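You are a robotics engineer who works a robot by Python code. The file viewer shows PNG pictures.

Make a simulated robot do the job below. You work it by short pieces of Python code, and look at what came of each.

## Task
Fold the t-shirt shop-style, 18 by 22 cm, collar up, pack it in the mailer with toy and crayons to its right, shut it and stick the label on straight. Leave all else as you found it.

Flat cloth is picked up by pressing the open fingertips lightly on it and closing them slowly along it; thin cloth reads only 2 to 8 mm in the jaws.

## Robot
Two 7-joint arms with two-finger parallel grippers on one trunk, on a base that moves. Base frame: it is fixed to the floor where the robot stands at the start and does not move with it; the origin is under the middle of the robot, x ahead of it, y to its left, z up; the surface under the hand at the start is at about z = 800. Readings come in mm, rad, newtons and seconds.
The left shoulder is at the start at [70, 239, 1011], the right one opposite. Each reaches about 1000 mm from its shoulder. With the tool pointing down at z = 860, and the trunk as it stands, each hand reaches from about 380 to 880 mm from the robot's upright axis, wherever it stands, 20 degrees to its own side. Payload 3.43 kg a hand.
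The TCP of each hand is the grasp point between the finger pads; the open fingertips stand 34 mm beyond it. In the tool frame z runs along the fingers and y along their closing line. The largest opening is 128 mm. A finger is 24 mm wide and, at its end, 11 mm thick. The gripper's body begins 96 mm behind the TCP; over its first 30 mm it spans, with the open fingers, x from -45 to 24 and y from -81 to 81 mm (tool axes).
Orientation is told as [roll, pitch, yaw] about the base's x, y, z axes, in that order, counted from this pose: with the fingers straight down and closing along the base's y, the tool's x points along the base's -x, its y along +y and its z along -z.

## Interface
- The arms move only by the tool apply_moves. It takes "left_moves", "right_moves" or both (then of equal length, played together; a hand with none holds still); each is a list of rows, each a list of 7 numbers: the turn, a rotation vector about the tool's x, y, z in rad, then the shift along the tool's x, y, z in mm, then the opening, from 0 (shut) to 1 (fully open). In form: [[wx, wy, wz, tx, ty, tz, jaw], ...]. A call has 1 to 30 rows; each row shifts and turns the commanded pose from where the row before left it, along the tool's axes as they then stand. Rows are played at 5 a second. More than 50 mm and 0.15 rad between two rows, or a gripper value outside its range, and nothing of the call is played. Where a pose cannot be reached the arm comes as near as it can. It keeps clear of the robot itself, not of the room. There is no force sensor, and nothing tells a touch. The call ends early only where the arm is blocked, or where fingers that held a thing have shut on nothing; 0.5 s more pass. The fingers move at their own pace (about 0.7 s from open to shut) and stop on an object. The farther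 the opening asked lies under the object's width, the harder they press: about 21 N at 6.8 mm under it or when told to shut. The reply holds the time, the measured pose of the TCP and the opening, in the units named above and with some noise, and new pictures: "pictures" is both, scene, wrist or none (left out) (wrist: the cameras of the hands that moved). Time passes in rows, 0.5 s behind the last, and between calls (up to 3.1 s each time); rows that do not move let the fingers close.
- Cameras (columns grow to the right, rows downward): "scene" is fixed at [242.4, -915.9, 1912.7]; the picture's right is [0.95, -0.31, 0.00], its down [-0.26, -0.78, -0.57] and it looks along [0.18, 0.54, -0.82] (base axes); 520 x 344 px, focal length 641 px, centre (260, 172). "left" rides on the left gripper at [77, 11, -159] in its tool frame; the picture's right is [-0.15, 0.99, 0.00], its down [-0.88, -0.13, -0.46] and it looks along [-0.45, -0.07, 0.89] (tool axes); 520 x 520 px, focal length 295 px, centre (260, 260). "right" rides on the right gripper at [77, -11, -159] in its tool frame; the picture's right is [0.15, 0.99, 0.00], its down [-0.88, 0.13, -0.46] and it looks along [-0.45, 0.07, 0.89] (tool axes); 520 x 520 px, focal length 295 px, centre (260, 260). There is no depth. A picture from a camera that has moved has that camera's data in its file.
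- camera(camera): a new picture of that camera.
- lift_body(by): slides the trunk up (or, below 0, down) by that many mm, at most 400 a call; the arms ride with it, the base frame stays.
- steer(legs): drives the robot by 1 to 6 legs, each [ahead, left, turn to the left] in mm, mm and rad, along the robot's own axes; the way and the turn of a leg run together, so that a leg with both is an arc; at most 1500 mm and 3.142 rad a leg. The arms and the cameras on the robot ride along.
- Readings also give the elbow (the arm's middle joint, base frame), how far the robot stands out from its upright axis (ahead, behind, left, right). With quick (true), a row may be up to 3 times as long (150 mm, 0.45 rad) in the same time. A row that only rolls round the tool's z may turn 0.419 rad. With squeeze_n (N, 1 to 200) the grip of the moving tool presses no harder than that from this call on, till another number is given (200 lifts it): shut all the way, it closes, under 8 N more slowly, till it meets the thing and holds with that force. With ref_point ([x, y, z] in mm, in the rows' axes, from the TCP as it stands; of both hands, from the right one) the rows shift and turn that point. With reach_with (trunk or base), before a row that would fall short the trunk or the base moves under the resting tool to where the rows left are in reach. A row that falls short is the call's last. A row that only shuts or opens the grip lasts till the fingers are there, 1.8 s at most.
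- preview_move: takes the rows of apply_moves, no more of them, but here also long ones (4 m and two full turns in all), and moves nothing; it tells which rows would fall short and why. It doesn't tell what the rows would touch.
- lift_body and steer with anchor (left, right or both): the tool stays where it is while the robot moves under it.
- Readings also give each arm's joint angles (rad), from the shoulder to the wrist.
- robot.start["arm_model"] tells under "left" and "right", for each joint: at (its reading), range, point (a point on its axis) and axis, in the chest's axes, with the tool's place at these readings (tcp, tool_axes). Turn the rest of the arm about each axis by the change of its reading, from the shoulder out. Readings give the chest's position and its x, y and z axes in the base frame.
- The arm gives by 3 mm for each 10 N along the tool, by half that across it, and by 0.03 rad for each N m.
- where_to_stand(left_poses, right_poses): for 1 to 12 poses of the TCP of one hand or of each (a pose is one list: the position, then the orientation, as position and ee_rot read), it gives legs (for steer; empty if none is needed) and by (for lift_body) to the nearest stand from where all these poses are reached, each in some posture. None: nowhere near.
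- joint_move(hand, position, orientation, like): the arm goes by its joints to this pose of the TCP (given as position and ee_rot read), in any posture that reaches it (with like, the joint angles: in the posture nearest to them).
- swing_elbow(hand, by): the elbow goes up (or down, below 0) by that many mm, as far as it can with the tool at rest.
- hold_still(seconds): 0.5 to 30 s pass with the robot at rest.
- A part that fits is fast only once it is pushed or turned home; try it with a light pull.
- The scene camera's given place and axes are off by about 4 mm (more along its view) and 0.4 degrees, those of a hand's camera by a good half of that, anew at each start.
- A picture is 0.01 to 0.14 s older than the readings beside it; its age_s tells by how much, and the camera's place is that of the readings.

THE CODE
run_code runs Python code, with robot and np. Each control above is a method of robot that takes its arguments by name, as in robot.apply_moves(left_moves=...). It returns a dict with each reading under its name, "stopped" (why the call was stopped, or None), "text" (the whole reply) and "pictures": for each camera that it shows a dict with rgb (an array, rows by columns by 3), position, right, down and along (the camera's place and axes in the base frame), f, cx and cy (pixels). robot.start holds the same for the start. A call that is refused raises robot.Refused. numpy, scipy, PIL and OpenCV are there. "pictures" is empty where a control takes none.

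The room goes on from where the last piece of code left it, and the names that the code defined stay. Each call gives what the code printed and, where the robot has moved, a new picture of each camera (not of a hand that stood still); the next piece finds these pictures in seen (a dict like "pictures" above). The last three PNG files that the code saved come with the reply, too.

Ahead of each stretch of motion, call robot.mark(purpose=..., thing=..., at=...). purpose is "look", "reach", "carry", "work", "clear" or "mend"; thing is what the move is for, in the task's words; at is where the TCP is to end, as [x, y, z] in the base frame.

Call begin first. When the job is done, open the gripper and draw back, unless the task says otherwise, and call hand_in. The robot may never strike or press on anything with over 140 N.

Request:
begin()

```text
The code runs in /workdir/runs/start0.
t: 0.0
left_position: [568.5, -8.7, 981.4]
left_ee_rot: [0.002, 0.002, 0.0]
left_finger_gap: 128.0
left_joint angles: [1.925, 0.243, -1.504, 1.569, -1.227, 1.717, -1.778]
left_elbow: [467.0, 311.0, 1159.0]
right_position: [357.1, -465.3, 944.6]
right_ee_rot: [0.0, 0.002, 0.0]
right_finger_gap: 128.0
right_joint angles: [0.194, 1.815, 0.18, 2.241, -1.147, 1.705, -2.443]
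right_elbow: [80.0, -654.0, 1124.0]
trunk travel left (down, up): [-491.0, 449.0]
robot x, y, heading: [1.2, 2.3, 0.007]
stands out: [620.0, 300.0, 380.0, 740.0]
chest position: [3.2, -1.8, 1010.2]
chest axes: [[1.0, 0.0, -0.0032], [0.0, 1.0, 0.0018], [0.0032, -0.0018, 1.0]]
at 0 s; pictures: scene, right, left
```

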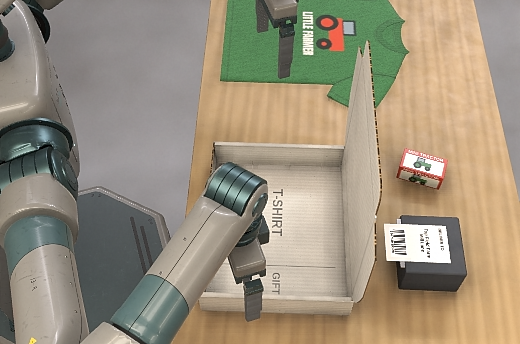

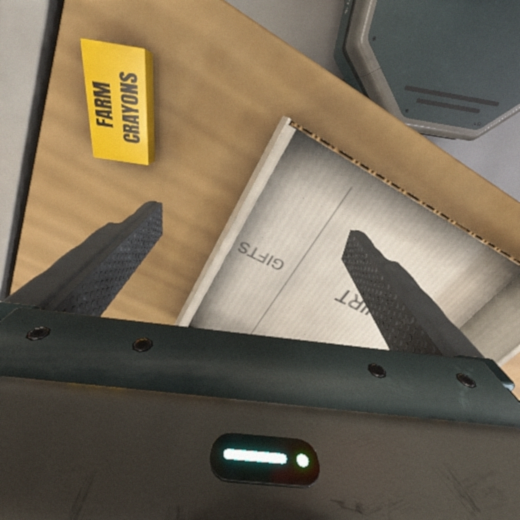

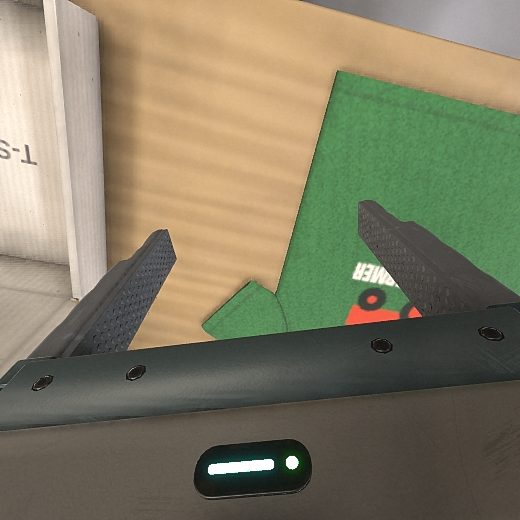

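```python
import numpy as np, cv2, json
from PIL import Image
print(robot.start.keys())
print(robot.start['text'])
print(json.dumps(robot.start['arm_model'],default=lambda o:o.tolist() if hasattr(o,'tolist') else str(o)))
for k,p in robot.start['pictures'].items():
    print(k,{a:(b if a!='rgb' else b.shape) for a,b in p.items()})
def up(p,name,s=3,box=None):
    im=p['rgb'] if isinstance(p,dict) else p
    if box: im=im[box[1]:box[3],box[0]:box[2]]
    im=cv2.resize(im,None,fx=s,fy=s,interpolation=cv2.INTER_CUBIC)
    Image.fromarray(im).save(name)
S=robot.start['pictures']
up(S['scene'],'scene.png',3);up(S['left'],'left.png',2);up(S['right'],'right.png',2)
print([m for m in dir(robot) if not m.startswith('_')])
```

```text
dict_keys(['stopped', 'text', 't', 'left_position', 'left_ee_rot', 'left_finger_gap', 'left_joint angles', 'left_elbow', 'right_position', 'right_ee_rot', 'right_finger_gap', 'right_joint angles', 'right_elbow', 'trunk travel left (down, up)', 'robot x, y, heading', 'stands out', 'chest position', 'chest axes', 'pictures', 'arm_model'])
t: 0.0
left_position: [568.5, -8.7, 981.4]
left_ee_rot: [0.002, 0.002, 0.0]
left_finger_gap: 128.0
left_joint angles: [1.925, 0.243, -1.504, 1.569, -1.227, 1.717, -1.778]
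left_elbow: [467.0, 311.0, 1159.0]
right_position: [357.1, -465.3, 944.6]
right_ee_rot: [0.0, 0.002, 0.0]
right_finger_gap: 128.0
right_joint angles: [0.194, 1.815, 0.18, 2.241, -1.147, 1.705, -2.443]
right_elbow: [80.0, -654.0, 1124.0]
trunk travel left (down, up): [-491.0, 449.0]
robot x, y, heading: [1.2, 2.3, 0.007]
stands out: [620.0, 300.0, 380.0, 740.0]
chest position: [3.2, -1.8, 1010.2]
chest axes: [[1.0, 0.0, -0.0032], [0.0, 1.0, 0.0018], [0.0032, -0.0018, 1.0]]
{"left": {"at": [1.92457, 0.24347, -1.50395, 1.5694, -1.22627, 1.71688, -1.77832], "range": [[-1.15192, 2.96706], [-0.40143, 2.56563], [-2.56563, 2.56563], [0.03491, 2.51327], [-2.86234, 2.86234], [-2.00713, 2.00713], [-3.00197, 3.00197]], "point": [[66.8, 165.1, 0.3], [66.8, 241.3, 0.1], [183.7, 272.3, 43.7], [463.0, 313.2, 150.0], [514.5, 216.9, 177.1], [561.0, -4.6, 211.2], [561.3, -4.7, 156.2]], "axis": [[0.0, -1.0, 0.0018], [-0.3494, 0.0017, 0.937], [-0.9094, -0.2416, -0.3386], [0.3637, -0.0665, -0.9291], [-0.2032, 0.9678, -0.1488], [0.9785, 0.2062, 0.0048], [-0.0053, 0.0023, 1.0]], "slides": [false, false, false, false, false, false, false], "tcp": [562.3, -5.2, -24.8], "tool_axes": [[-1.0, -0.0001, -0.0053], [-0.0001, 1.0, -0.0023], [0.0053, -0.0023, -1.0]]}, "right": {"at": [0.19408, 1.81532, 0.18047, 2.24135, -1.14668, 1.70536, -2.44364], "range": [[-1.15192, 2.96706], [-0.40143, 2.56563], [-2.56563, 2.56563], [0.03491, 2.51327], [-2.86234, 2.86234], [-2.00713, 2.00713], [-3.00197, 3.00197]], "point": [[66.8, -161.4, 0.9], [66.8, -237.6, 1.0], [60.7, -362.2, 31.7], [76.8, -651.6, 115.3], [176.2, -606.9, 143.5], [349.8, -461.1, 174.6], [350.1, -461.2, 119.6]], "axis": [[0.0, -1.0, 0.0018], [-0.9806, -0.0004, -0.196], [-0.0474, -0.9698, 0.2392], [-0.3631, 0.2398, 0.9004], [0.7586, 0.6372, 0.1362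], [-0.6425, 0.7662, -0.0061], [0.0054, -0.0034, -1.0]], "slides": [false, false, false, false, false, false, false], "tcp": [351.1, -461.9, -61.3], "tool_axes": [[-1.0, 0.0001, -0.0054], [0.0001, 1.0, -0.0034], [0.0054, -0.0034, -1.0]]}}
scene {'position': array([ 242.4, -915.9, 1912.7]), 'right': array([ 0.9499, -0.3126,  0.    ]), 'down': array([-0.2579, -0.7837, -0.5651]), 'along': array([ 0.1766,  0.5368, -0.825 ]), 'f': 641.3, 'cx': 260.0, 'cy': 172.0, 'age_s': 0.091, 'rgb': (344, 520, 3)}
right {'position': array([ 280.5, -477.4, 1103.6]), 'right': array([-1.459e-01,  9.893e-01, -6.000e-04]), 'down': array([0.8809, 0.1302, 0.4551]), 'along': array([ 0.4503,  0.0658, -0.8904]), 'f': 295.1, 'cx': 260.0, 'cy': 260.0, 'age_s': 0.02, 'rgb': (520, 520, 3)}
left {'position': array([ 491.6,    2.9, 1141.2]), 'right': array([1.466e-01, 9.892e-01, 3.000e-04]), 'down': array([ 0.8808, -0.1306,  0.4551]), 'along': array([ 0.4502, -0.0664, -0.8905]), 'f': 295.1, 'cx': 260.0, 'cy': 260.0, 'age_s': 0.037, 'rgb': (520, 520, 3)}
['Refused', 'start']
at 0 s; pictures: scene.png, left.png, right.png
```

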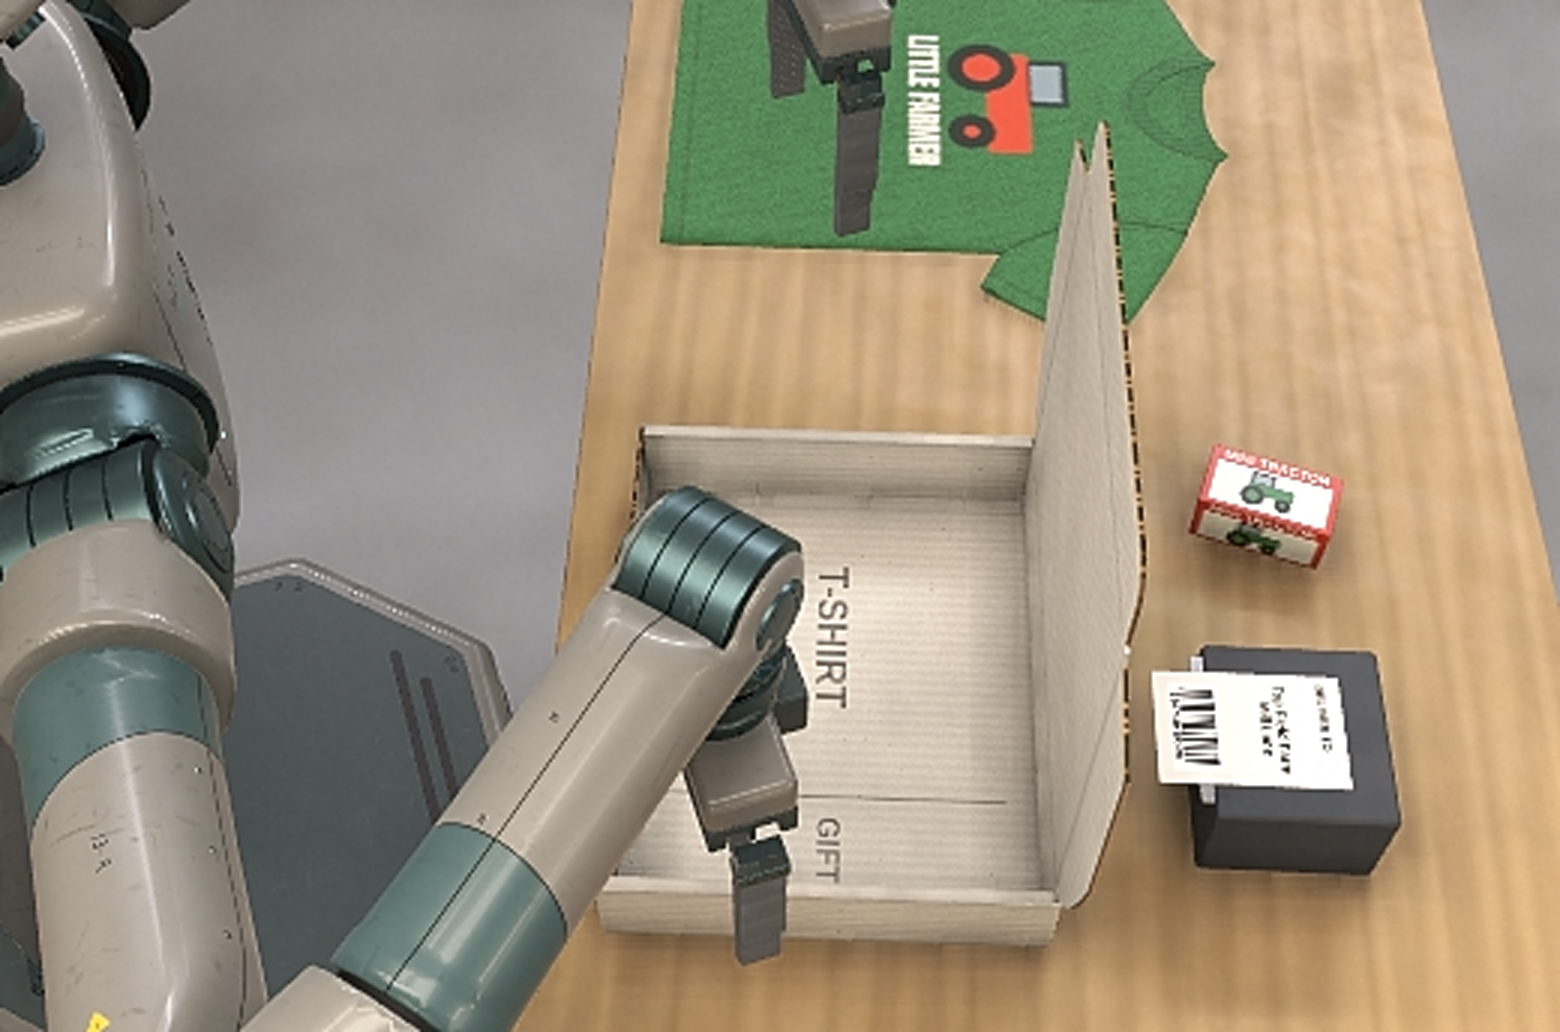

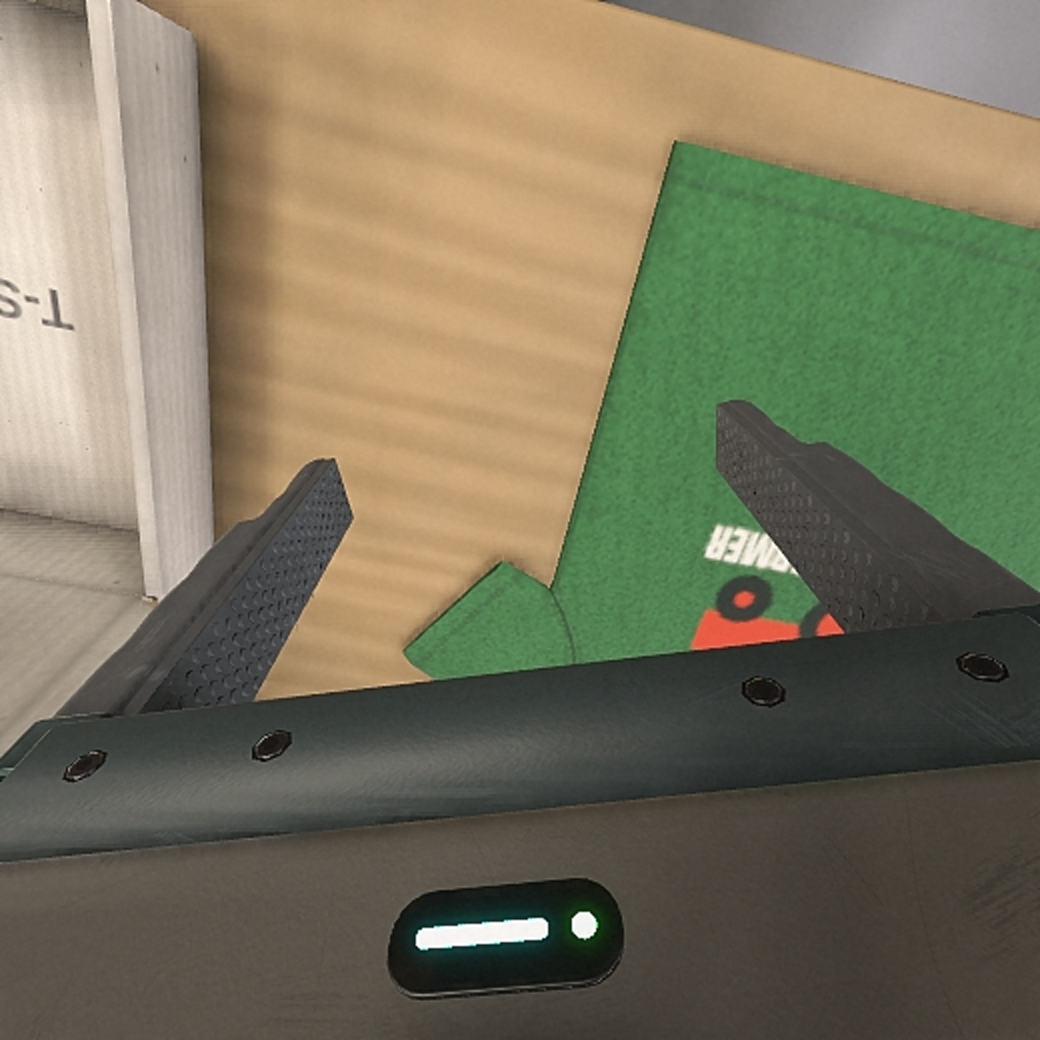

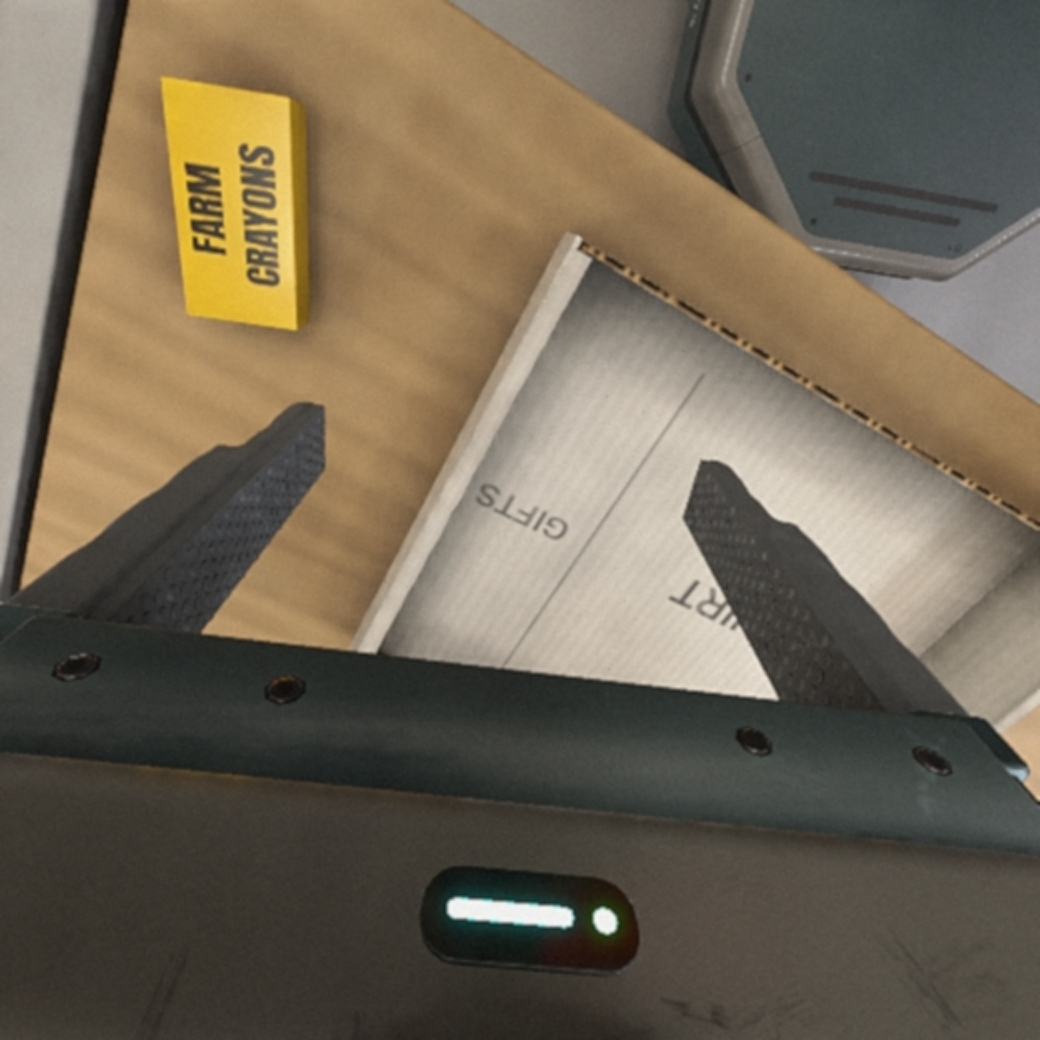

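```python
from scipy.spatial.transform import Rotation as Rot
def ray(p,u,v):
    d=np.array(p['along'])+np.array(p['right'])*(u-p['cx'])/p['f']+np.array(p['down'])*(v-p['cy'])/p['f']
    return np.array(p['position'],float),d/np.linalg.norm(d)
def bp(p,u,v,z=800):
    o,d=ray(p,u,v); return o+d*(z-o[2])/d[2]
def proj(p,X):
    X=np.array(X,float)-np.array(p['position'])
    a=X@np.array(p['along'])
    return np.stack([p['cx']+p['f']*(X@np.array(p['right']))/a,p['cy']+p['f']*(X@np.array(p['down']))/a],-1)
def tri(obs):
    A=np.zeros((3,3));b=np.zeros(3)
    for p,u,v in obs:
        o,d=ray(p,u,v);M=np.eye(3)-np.outer(d,d);A+=M;b+=M@o
    X=np.linalg.solve(A,b)
    return X,[np.round(proj(p,X)-[u,v],1) for p,u,v in obs]
def ortho(p,x0,x1,y0,y1,z=800,s=1.0,grid=50,name=None):
    # picture up = +x, left = +y
    H=int((x1-x0)*s);W=int((y1-y0)*s)
    xs=x1-(np.arange(H)+.5)/s; ys=y1-(np.arange(W)+.5)/s
    X=np.stack(list(np.meshgrid(xs,ys,indexing='ij'))+[np.full((H,W),z)],-1)
    uv=proj(p,X).astype(np.float32)
    a=(X-p['position'])@p['along']; uv[a<=0]=-100
    im=cv2.remap(p['rgb'],uv[...,0]-.5,uv[...,1]-.5,cv2.INTER_CUBIC)
    if grid:
        ov=im.copy()
        for x in range(int(np.ceil(x0/grid))*grid,int(x1)+1,grid):
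            r=int((x1-x)*s);cv2.line(ov,(0,r),(W,r),(0,255,255),1)
        for y in range(int(np.ceil(y0/grid))*grid,int(y1)+1,grid):
            c=int((y1-y)*s);cv2.line(ov,(c,0),(c,H),(0,255,255),1)
        im=cv2.addWeighted(im,.75,ov,.25,0)
        for x in range(int(np.ceil(x0/grid))*grid,int(x1)+1,grid):
            r=int((x1-x)*s);cv2.putText(im,str(x),(2,r-2),0,.4,(255,0,0),1)
        for y in range(int(np.ceil(y0/grid))*grid,int(y1)+1,grid):
            c=int((y1-y)*s);cv2.putText(im,str(y),(c+2,12),0,.4,(255,0,0),1)
    if name: Image.fromarray(im).save(name)
    return im
ortho(S['scene'],100,1100,-800,400,name='o1.png');ortho(S['left'],100,1100,-800,400,name='o2.png');ortho(S['right'],100,1100,-800,400,name='o3.png')
print(tri([(S['scene'],661/3,242/3),(S['left'],675/2,141/2)]))
print(tri([(S['scene'],981/3,288/3),(S['left'],502/2,562/2)]))
```

```text
(array([471.34554349,  81.71528448, 801.51773767]), [array([-0.9, -0.2]), array([-0.8,  2.4])])
(array([692.85821113, -39.25862264, 800.13472274]), [array([ 0.2, -0.2]), array([-0.1, -0.5])])
at 0 s; pictures: o1.png, o2.png, o3.png
```

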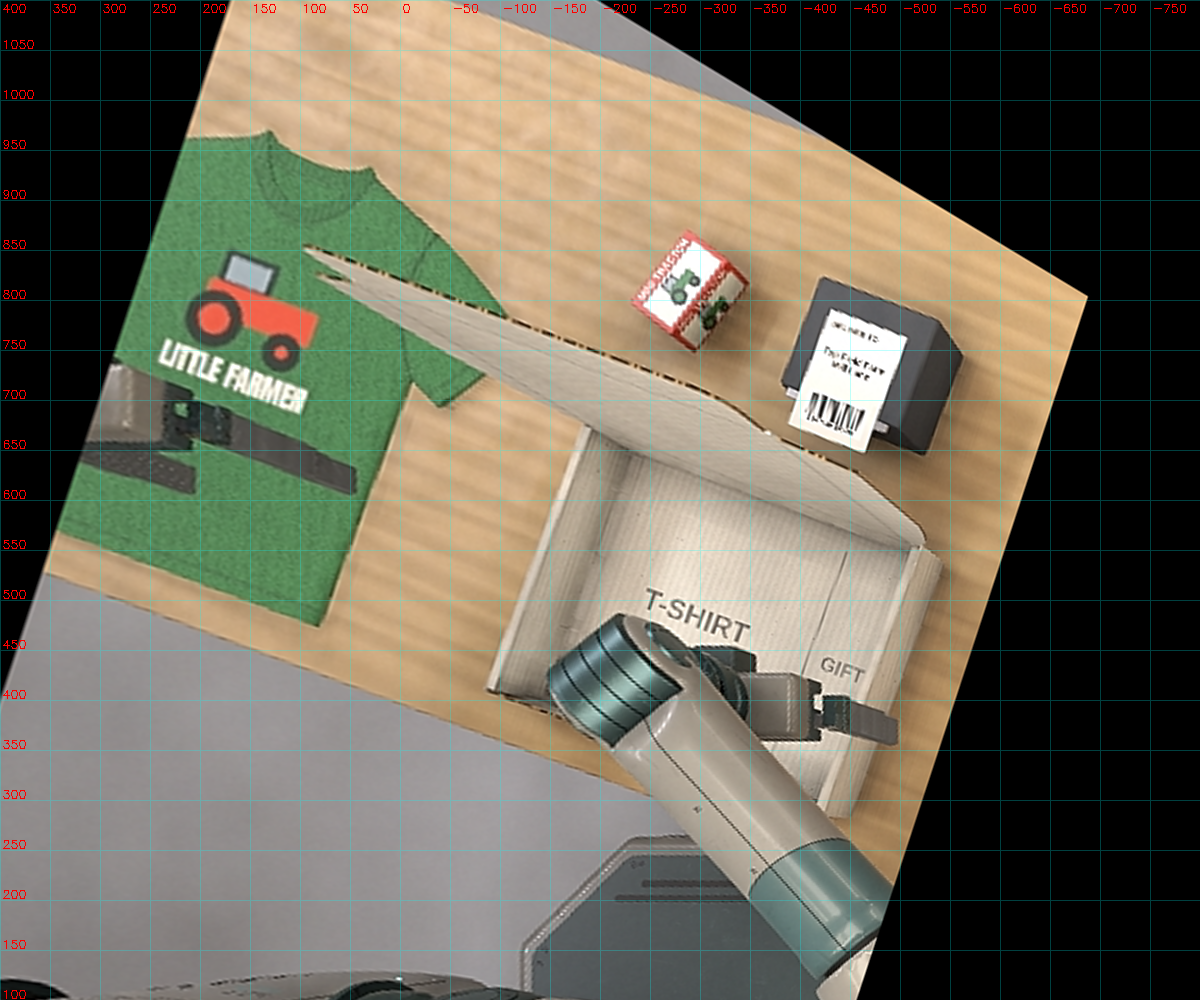

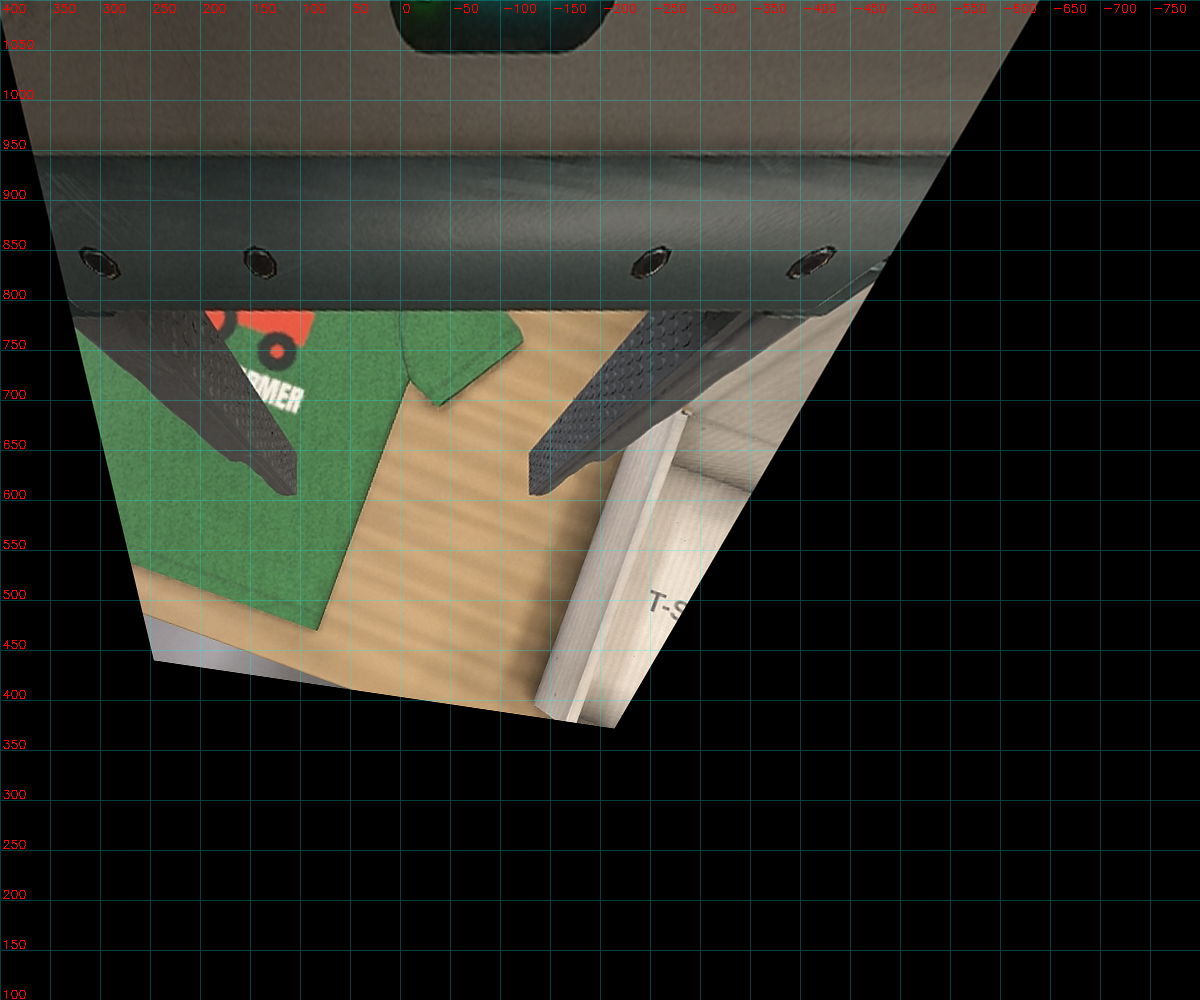

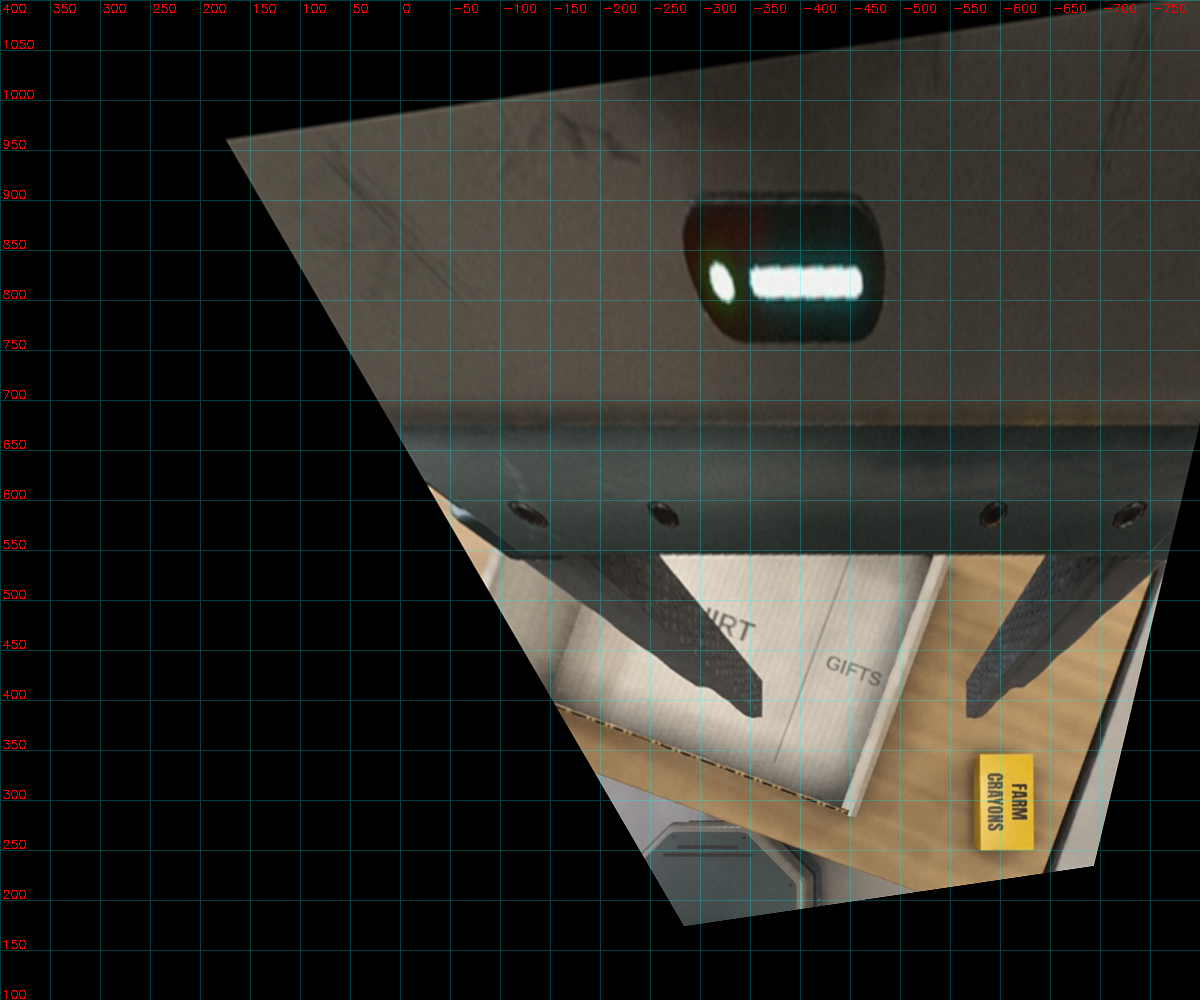

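```python
def avgcam(c,n=6):
    ps=[robot.camera(camera=c)['pictures'][c] for i in range(n)]
    p=dict(ps[-1]);p['rgb']=np.mean([q['rgb'].astype(float) for q in ps],0).round().astype(np.uint8)
    for k in ['position','right','down','along']: p[k]=np.mean([q[k] for q in ps],0)
    return p
sc0=avgcam('scene');l0=avgcam('left');r0=avgcam('right')
e=[bp(sc0,634/3,0),bp(sc0,556/3,655/3),bp(l0,608/2,0),bp(l0,520,119/2),bp(r0,443/2,0),bp(r0,520,405/2)]
print(np.round(e))
e=np.array(e);k=np.polyfit(e[:,1],e[:,0],1);print(k,np.arctan(k[0]))
up(sc0,'a.png',7,(320,25,420,175));up(sc0,'b.png',7,(320,175,480,325));up(sc0,'c.png',7,(185,130,290,325))
```

```text
[[ 529.  358.  800.]
 [ 303. -252.  800.]
 [ 411.   55.  800.]
 [ 486.  257.  800.]
 [ 208. -519.  800.]
 [ 327. -195.  800.]]
[3.62291805e-01 3.95492174e+02] 0.34758296088833107
at 0 s; pictures: a.png, b.png, c.png
```

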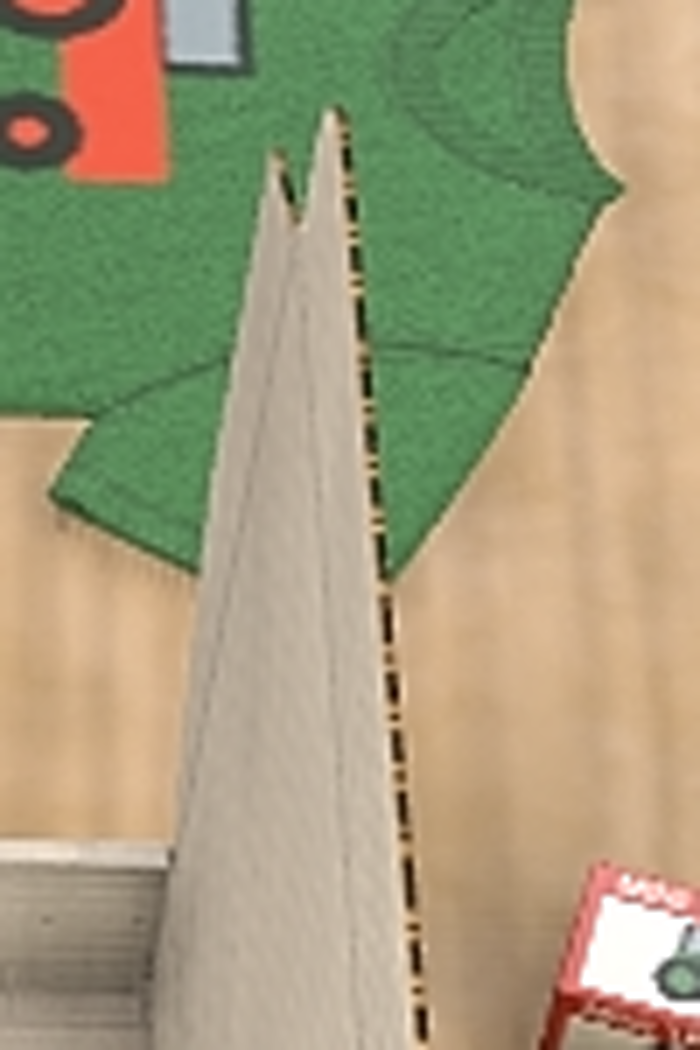

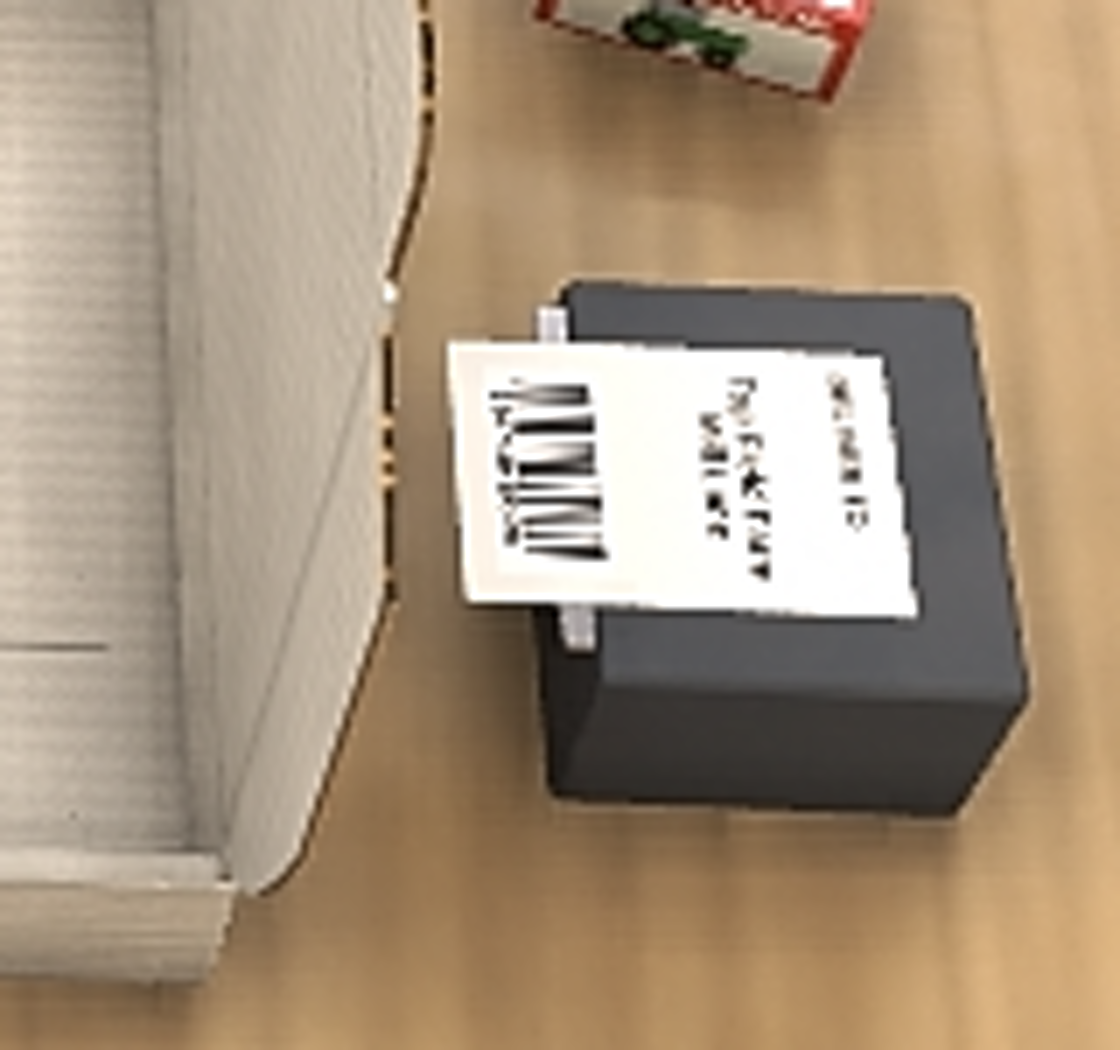

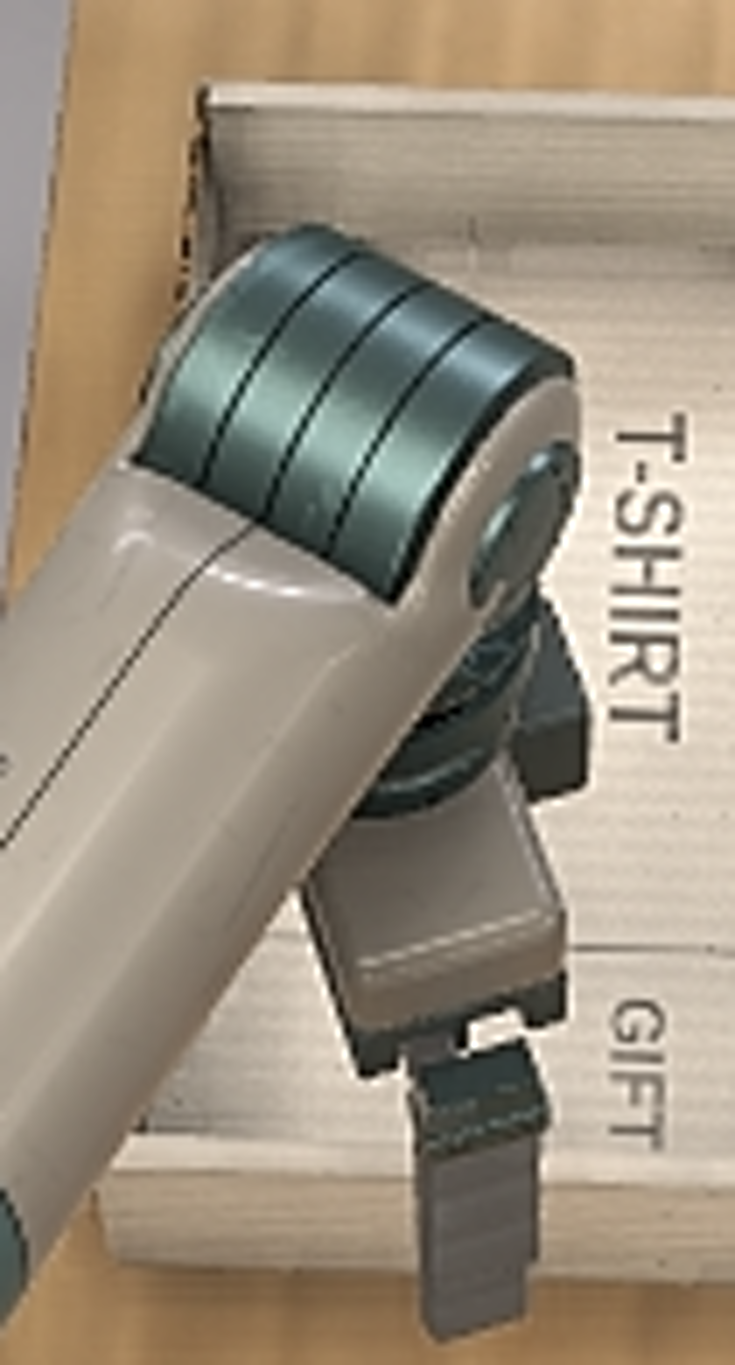

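```python
A0=-0.3476
RT=Rot.from_euler('z',A0).as_matrix()   # table->base
def T(X): return np.array(X,float)@RT      # base->table
def B(X): return np.array(X,float)@RT.T    # table->base
def tc(p):
    q=dict(p)
    for k in ['position','right','down','along']: q[k]=T(p[k])
    return q
sc,lc,rc=tc(sc0),tc(l0),tc(r0)
np.set_printoptions(precision=1,suppress=True,linewidth=150)
print('scene cam',sc['position'])
print('left wall far top outer',tri([(sc,1033/3,438/3),(lc,160/2,597/2)]))
print('left wall near bottom outer',bp(lc,197/2,37/2))
print('right wall near top outer',tri([(sc,596/3,902/3),(rc,570/2,232/2)]))
for z in [850,855,860,865]:
    print(z,'L near top',bp(sc,643/3,426/3,z),'L far top',bp(sc,1033/3,438/3,z),'R far top',bp(sc,1060/3,906/3,z),'R near top',bp(rc,570/2,232/2,z),bp(rc,352/2,650/2,z))
print('R bottom', bp(sc,605/3,931/3),bp(sc,1050/3,945/3))
print('floor line',bp(rc,703/2,374/2,803),bp(sc,1005/3,802/3,803))
print('floor far corner L',bp(sc,1022/3,499/3,803))
print('toy',[bp(sc,u/3,v/3) for u,v in [(1189,534),(1318,568)]])
print('printer',[bp(sc,u/3,v/3) for u,v in [(1197,866),(1370,874)]])
print('crayons',[bp(rc,u/2,v/2) for u,v in [(305,105),(310,328)]])
a=ortho(sc,350,1100,-600,600,name='o1.png');ortho(lc,350,1100,-600,600,name='o2.png');ortho(rc,350,1100,-600,600,name='o3.png')
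```

```text
scene cam [ 539.9 -778.6 1912.7]
left wall far top outer (array([688.5,   8.8, 863.9]), [array([-0., -0.]), array([ 0., -0.])])
left wall near bottom outer [418.2  10.7 800. ]
right wall near top outer (array([ 420.8, -335.6,  865.1]), [array([ 0.5, -0.1]), array([ 0.3, -1.4])])
850 L near top [421.3  21.7 850. ] L far top [690.5  19.3 850. ] R far top [ 691.  -323.9  850. ] R near top [ 421.4 -334.2  850. ] [ 653.8 -334.8  850. ]
855 L near top [421.8  17.9 855. ] L far top [689.7  15.5 855. ] R far top [ 690.3 -326.   855. ] R near top [ 421.5 -334.6  855. ] [ 649.3 -335.1  855. ]
860 L near top [422.4  14.1 860. ] L far top [689.   11.8 860. ] R far top [ 689.6 -328.1  860. ] R near top [ 421.6 -335.   860. ] [ 644.8 -335.5  860. ]
865 L near top [422.9  10.4 865. ] L far top [688.3   8.  865. ] R far top [ 688.9 -330.3  865. ] R near top [ 421.7 -335.4  865. ] [ 640.4 -335.9  865. ]
R bottom [ 419.5 -327.   800. ] [ 690.7 -327.9  800. ]
floor line [ 444.3 -238.3  803. ] [ 666.5 -234.4  803. ]
floor far corner L [687.    0.8 803. ]
toy [array([802.4, -23.5, 800. ]), array([888.6, -49.1, 800. ])]
printer [array([ 784.9, -273.3,  800. ]), array([ 891.9, -275.5,  800. ])]
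crayons [array([ 432. , -454.3,  800. ]), array([ 518.4, -422.1,  800. ])]
at 0 s; pictures: o1.png, o2.png, o3.png
```

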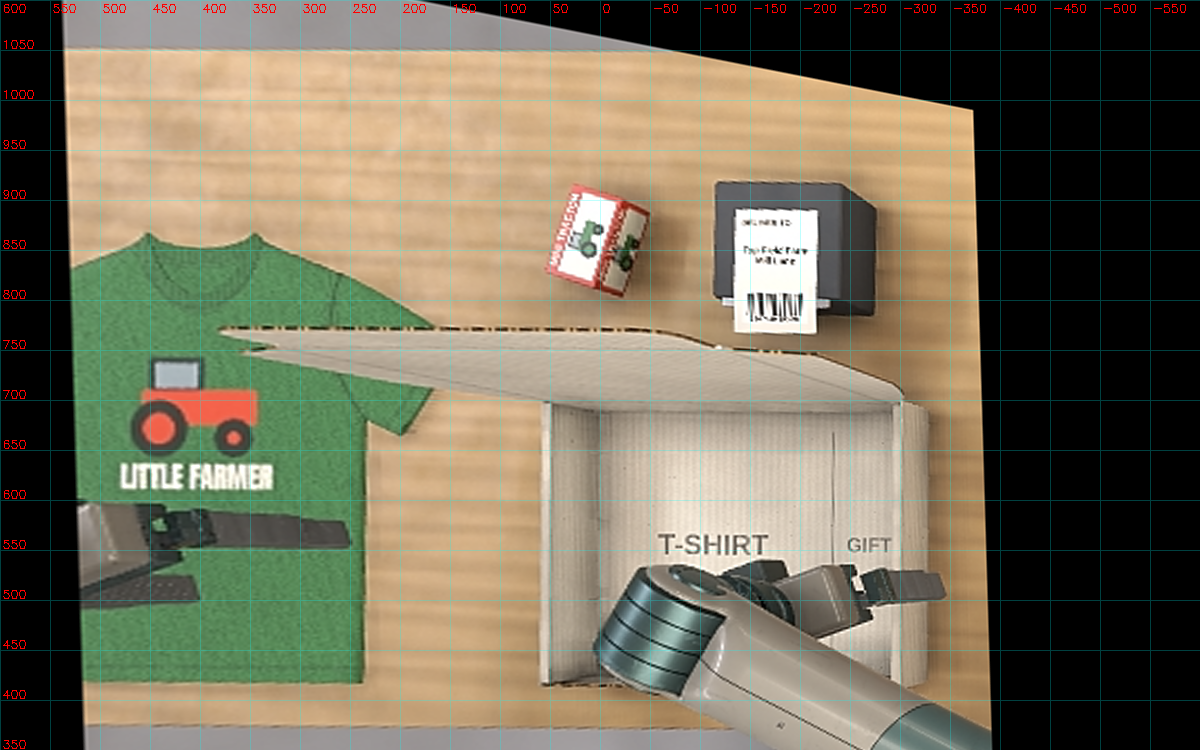

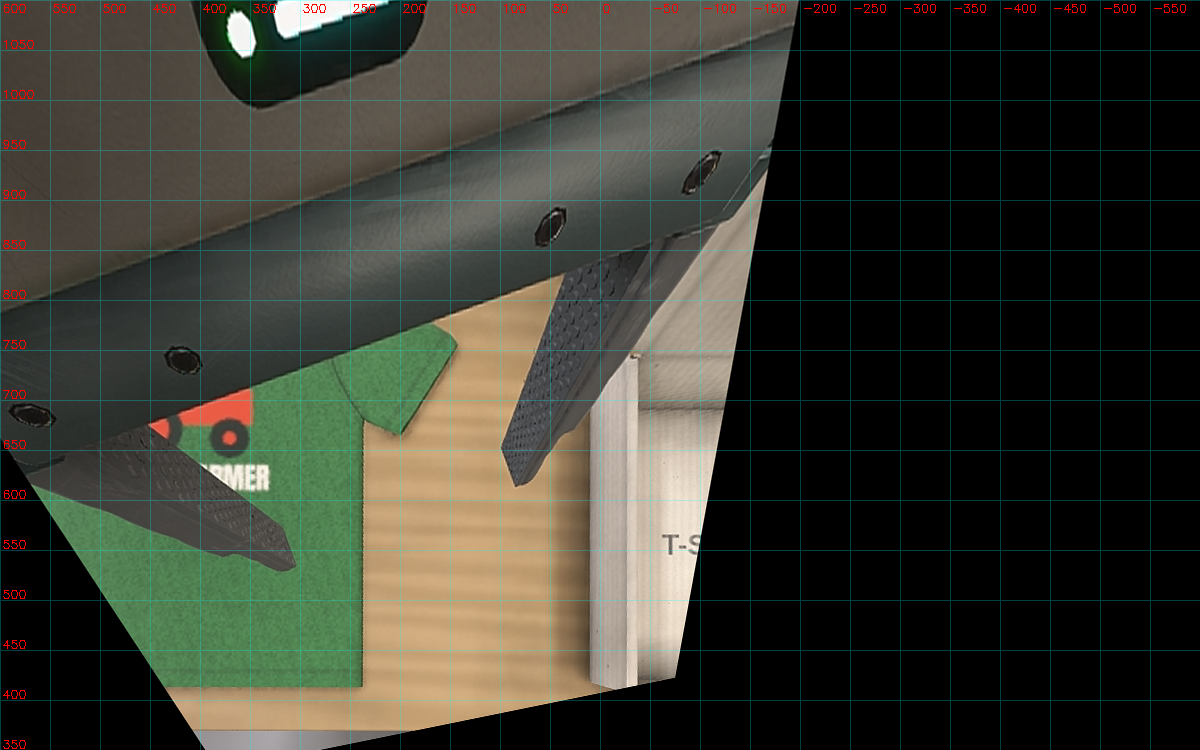

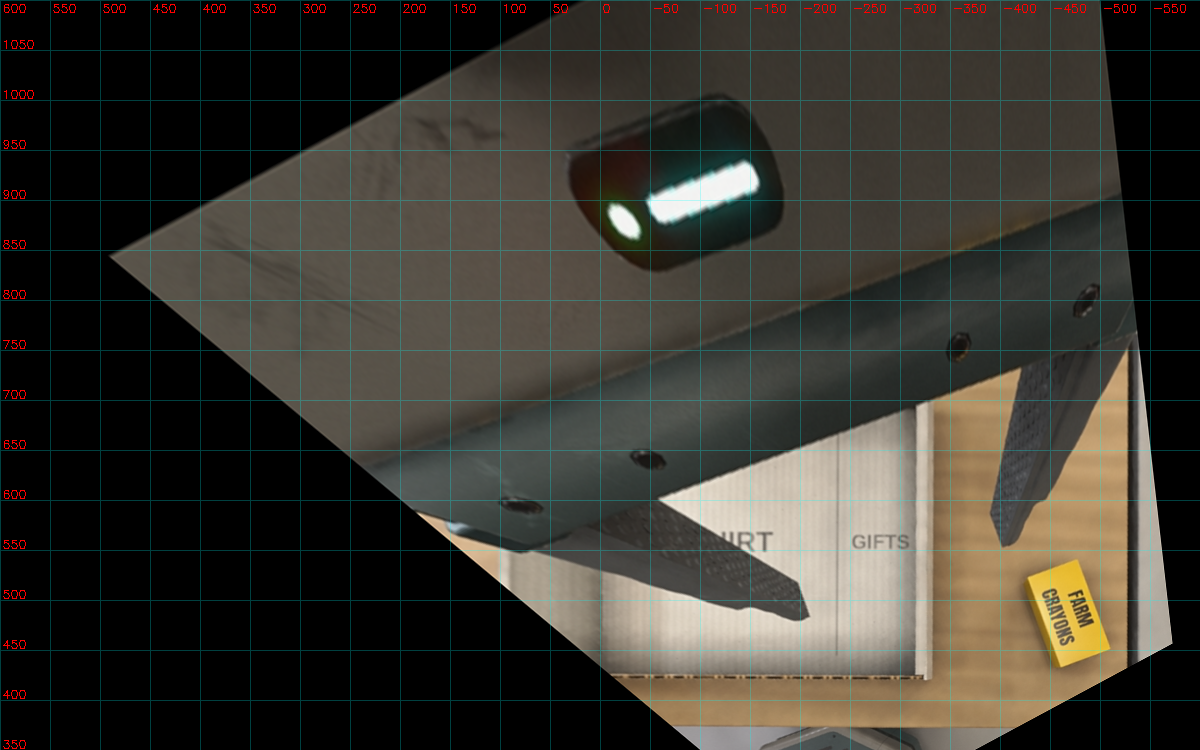

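```python
np.set_printoptions(precision=3,suppress=True,linewidth=150)
R0=np.diag([-1.,1,-1])
def Rrpy(rpy): return Rot.from_euler('xyz',rpy).as_matrix()@R0
def rpy_of(R): return Rot.from_matrix(R@R0.T).as_euler('xyz')
r=robot.preview_move(left_moves=[[0,0,0.5,100,0,0,1]])
print({k:v for k,v in r.items() if k!='pictures'})
r=robot.preview_move(right_moves=[[0,0,1.57,0,0,0,1]])
print(r['text'])
r=robot.preview_move(right_moves=[[0,0,-1.57,0,0,0,1]])
print(r['text'])
r=robot.preview_move(left_moves=[[0,0,1.57,0,0,0,1]])
print(r['text'])
r=robot.preview_move(left_moves=[[0,0,-1.57,0,0,0,1]])
print(r['text'])
r=robot.camera(camera='scene');print(r['text'])
```

```text
{'stopped': None, 'text': 'every row is in reach', 'every row is in reach': ''}
every row is in reach
right hand would fall short: row 1 (row 1: joint 7 at its end (1 is at the shoulder); short by 0.0 mm and 0.925 rad; another posture of the arm reaches the last pose; with reach_with the robot looks for a place from which the rows are in reach)
left hand would fall short: row 1 (row 1: joint 6, 7 at its end (1 is at the shoulder); short by 1.0 mm and 0.262 rad; another posture of the arm reaches the last pose; with reach_with the robot looks for a place from which the rows are in reach)
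every row is in reach
taken
at 0 s; pictures: scene
```

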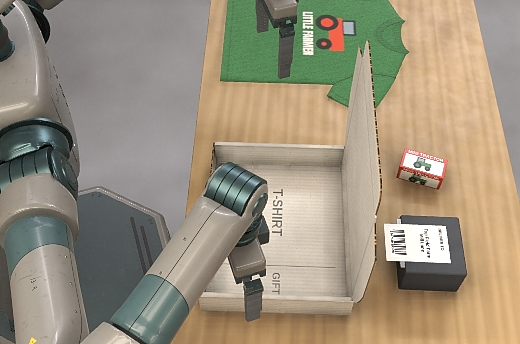

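```python
from scipy.optimize import least_squares
AM=robot.start['arm_model']
def fk(h,q):
    m=AM[h];R=np.eye(3);t=np.zeros(3);pts=[]
    for i in range(7):
        p=np.array(m['point'][i]);a=np.array(m['axis'][i]);a=a/np.linalg.norm(a)
        pts.append(R@p+t)
        Ri=Rot.from_rotvec(a*(q[i]-m['at'][i])).as_matrix()
        t=t+R@(p-Ri@p);R=R@Ri
    return R@np.array(m['tcp'])+t,R@np.array(m['tool_axes']).T,np.array(pts)
def Rz(a): return Rot.from_euler('z',a).as_matrix()
def Ry(a): return Rot.from_euler('y',a).as_matrix()
def Rx(a): return Rot.from_euler('x',a).as_matrix()
D=np.pi/180
def ori(yaw,fwd=0,left=0):
    # table frame; yaw in deg; fwd: fingers lean to +u; left: fingers lean to +v
    return Rx(left*D)@Ry(-fwd*D)@Rz(yaw*D)@R0
def ik(h,P,R,stand,q0,w=2.0):
    # stand=(u,v,heading rel. table,chest z)
    C=np.array([stand[0],stand[1],stand[3]]);Rc=Rz(stand[2])
    p=Rc.T@(np.array(P,float)-C);Rr=Rc.T@R
    lo,hi=np.array(AM[h]['range']).T;lo=lo+.05;hi=hi-.05
    q0=np.clip(q0,lo+1e-3,hi-1e-3)
    def f(q):
        a,b,_=fk(h,q);return np.r_[a-p,300*Rot.from_matrix(b@Rr.T).as_rotvec(),w*(q-q0)]
    s=least_squares(f,q0,bounds=(lo,hi));a,b,pts=fk(h,s.x)
    return s.x,np.linalg.norm(s.fun[:6]),pts@Rc.T+C
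qL=np.array(AM['left']['at']);qR=np.array(AM['right']['at'])
for cz in [1010,1160,1260]:
    st=(30,400,0,cz);q=qR.copy();print('chest',cz)
    for P,o in [((435,260,834),ori(-90)),((435,260,1050),ori(-90)),((430,260,1280),ori(-90)),((430,260,1270),ori(-90,30)),((640,260,1080),ori(-90,15)),((850,260,840),ori(-90,10))]:
        q,e,pts=ik('right',P,o,st,q);print(P,q,round(e,1),pts[3].round())
print('base corner',tri([(sc,297/3,560/3),(rc,1040/2,215/2)]),tri([(sc,490/3,640/3),(rc,947/2,277/2)]))
```

```text
chest 1010
(435, 260, 834) [-1.098  2.516  1.209  2.375 -1.346  1.252  0.072] 0.2 [ 426.  -64. 1168.]
(435, 260, 1050) [-0.813  2.497  1.47   2.092 -0.867  1.589 -0.148] 0.0 [ 361.  -69. 1259.]
(430, 260, 1280) [-0.575  2.516  1.571  1.633 -0.658  1.937 -0.332] 51.0 [ 295.  -62. 1319.]
(430, 260, 1270) [-0.436  2.516  1.571  1.868 -0.984  1.733 -0.271] 11.4 [ 250.  -62. 1344.]
(640, 260, 1080) [-1.019  2.516  1.571  1.736 -1.312  1.632 -0.444] 32.1 [ 408.  -62. 1205.]
(850, 260, 840) [-1.102  2.516  0.999  1.582 -1.346  0.933 -0.719] 140.0 [ 428.  -66. 1161.]
chest 1160
(435, 260, 834) [-1.102  2.516  0.735  2.412 -1.728  0.836  0.109] 57.0 [ 428.  -71. 1304.]
(435, 260, 1050) [-0.917  2.516  1.205  2.324 -1.143  1.263 -0.038] 0.0 [ 393.  -64. 1375.]
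(430, 260, 1280) [-0.755  2.516  1.569  1.933 -0.771  1.751 -0.183] 4.2 [ 347.  -62. 1429.]
(430, 260, 1270) [-0.651  2.473  1.627  2.265 -1.136  1.599  0.042] 0.0 [ 310.  -77. 1447.]
(640, 260, 1080) [-1.102  2.516  1.333  1.903 -1.448  1.377 -0.323] 15.1 [ 426.  -63. 1321.]
(850, 260, 840) [-1.102  2.516  0.742  1.697 -1.417  0.639 -0.635] 187.8 [ 428.  -70. 1304.]
chest 1260
(435, 260, 834) [ 0.609  0.56  -1.015  2.24  -2.254  1.957 -0.262] 0.1 [328. -42. 962.]
(435, 260, 1050) [ 1.247  0.592 -1.099  2.387 -1.548  1.957  0.166] 0.0 [ 454.  -53. 1158.]
(430, 260, 1280) [ 1.826  0.572 -1.065  2.144 -1.     1.957  0.174] 0.0 [ 456.  -45. 1373.]
(430, 260, 1270) [ 1.901  0.554 -1.048  2.463 -1.323  1.957  0.348] 7.4 [ 450.  -39. 1401.]
(640, 260, 1080) [ 1.53   0.604 -1.388  1.933 -1.797  1.664 -0.275] 0.0 [ 468.  -55. 1253.]
(850, 260, 840) [ 1.281  0.167 -1.478  0.684 -1.876  1.229 -1.022] 0.1 [ 508.  123. 1143.]
base corner (array([ -504.181,  1338.646, -1371.68 ]), [array([ 0.7, -0.9]), array([-0.2, -0.9])]) (array([200.977, 239.742, 171.827]), [array([-1.4,  1.8]), array([0.8, 2.3])])
at 0 s; pictures: none, as the robot has not moved
```

```python
from scipy.interpolate import PchipInterpolator
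from scipy.spatial.transform import Slerp
cmd={};last={}
def meas(r,h): return T(r[h+'_position']),RT.T@Rrpy(r[h+'_ee_rot'])
def sync(r,hs=('left','right')):
    for h in hs:
        P,R=meas(r,h);cmd[h]=(P,R,cmd[h][2] if h in cmd else 1.0)
def stand_of(r):
    c=T(r['chest position']);ax=np.array(r['chest axes'])[0]
    return np.array([c[0],c[1],np.arctan2(ax[1],ax[0])-A0,c[2]])
def rep(r):
    global last
    last=r
    print('t',r['t'],'stopped:',r['stopped'],'stand',stand_of(r).round(3))
    for h in ('left','right'):
        if h+'_position' not in r: continue
        P,R=meas(r,h)
        print(' ',h,P.round(1),'err',(P-cmd[h][0]).round(1),'rot err',Rot.from_matrix(R@cmd[h][1].T).as_rotvec().round(3),'gap',r[h+'_finger_gap'],'elbow',T(r[h+'_elbow']).round(),'q',np.round(r[h+'_joint angles'],2))
def leg_to(st,u,v,hd=0):
    d=Rz(st[2])[:2,:2].T@(np.array([u,v])-st[:2]);th=hd-st[2]
    if abs(th)>1e-4:
        V=np.array([[np.sin(th),-(1-np.cos(th))],[1-np.cos(th),np.sin(th)]])/th;d=np.linalg.solve(V,d)
    return [float(d[0]),float(d[1]),float(th)]
sync(robot.start);rep(robot.start)
leg=leg_to(stand_of(robot.start),30,400);print(leg)
robot.mark(purpose='reach',thing='t-shirt',at=B([435,540,834]).tolist())
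r=robot.steer(legs=[leg]);sync(r);rep(r);print(r['text'])
```

```text
t 0.0 stopped: None stand [   3.622   -0.602    0.348 1010.2  ]
  left [537.5 185.5 981.4] err [0. 0. 0.] rot err [0. 0. 0.] gap 128.0 elbow [ 333.  451. 1159.] q [ 1.92  0.24 -1.5   1.57 -1.23  1.72 -1.78]
  right [ 494.2 -315.8  944.6] err [0. 0. 0.] rot err [0. 0. 0.] gap 128.0 elbow [ 298. -588. 1124.] q [ 0.19  1.82  0.18  2.24 -1.15  1.7  -2.44]
[95.7367708324983, 391.976020317083, -0.3476]
t 2.9 stopped: None stand [  30.829  396.941   -0.001 1010.2  ]
  left [596.3 390.  981.2] err [0. 0. 0.] rot err [0. 0. 0.] gap 128.0 elbow [ 494.  709. 1159.] q [ 1.92  0.24 -1.5   1.57 -1.23  1.72 -1.78]
  right [384.4 -66.6 944.7] err [0. 0. 0.] rot err [0. 0. 0.] gap 128.0 elbow [ 108. -256. 1124.] q [ 0.19  1.82  0.18  2.24 -1.14  1.7  -2.44]
t: 2.9
left_position: [693.5, 163.5, 981.2]
left_ee_rot: [0.002, 0.002, -0.347]
left_finger_gap: 128.0
left_joint angles: [1.923, 0.243, -1.504, 1.569, -1.225, 1.717, -1.778]
left_elbow: [706.0, 498.0, 1159.0]
right_position: [338.7, -193.5, 944.7]
right_ee_rot: [0.0, 0.002, -0.349]
right_finger_gap: 128.0
right_joint angles: [0.194, 1.815, 0.182, 2.241, -1.145, 1.705, -2.443]
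right_elbow: [14.0, -277.0, 1124.0]
trunk travel left (down, up): [-491.0, 449.0]
robot x, y, heading: [160.4, 360.6, -0.349]
stands out: [620.0, 300.0, 380.0, 740.0]
chest position: [164.2, 362.7, 1010.2]
chest axes: [[0.94, -0.3412, -0.0033], [0.3412, 0.94, 0.0014], [0.0026, -0.0024, 1.0]]
at 3 s; pictures: scene, right, left
```

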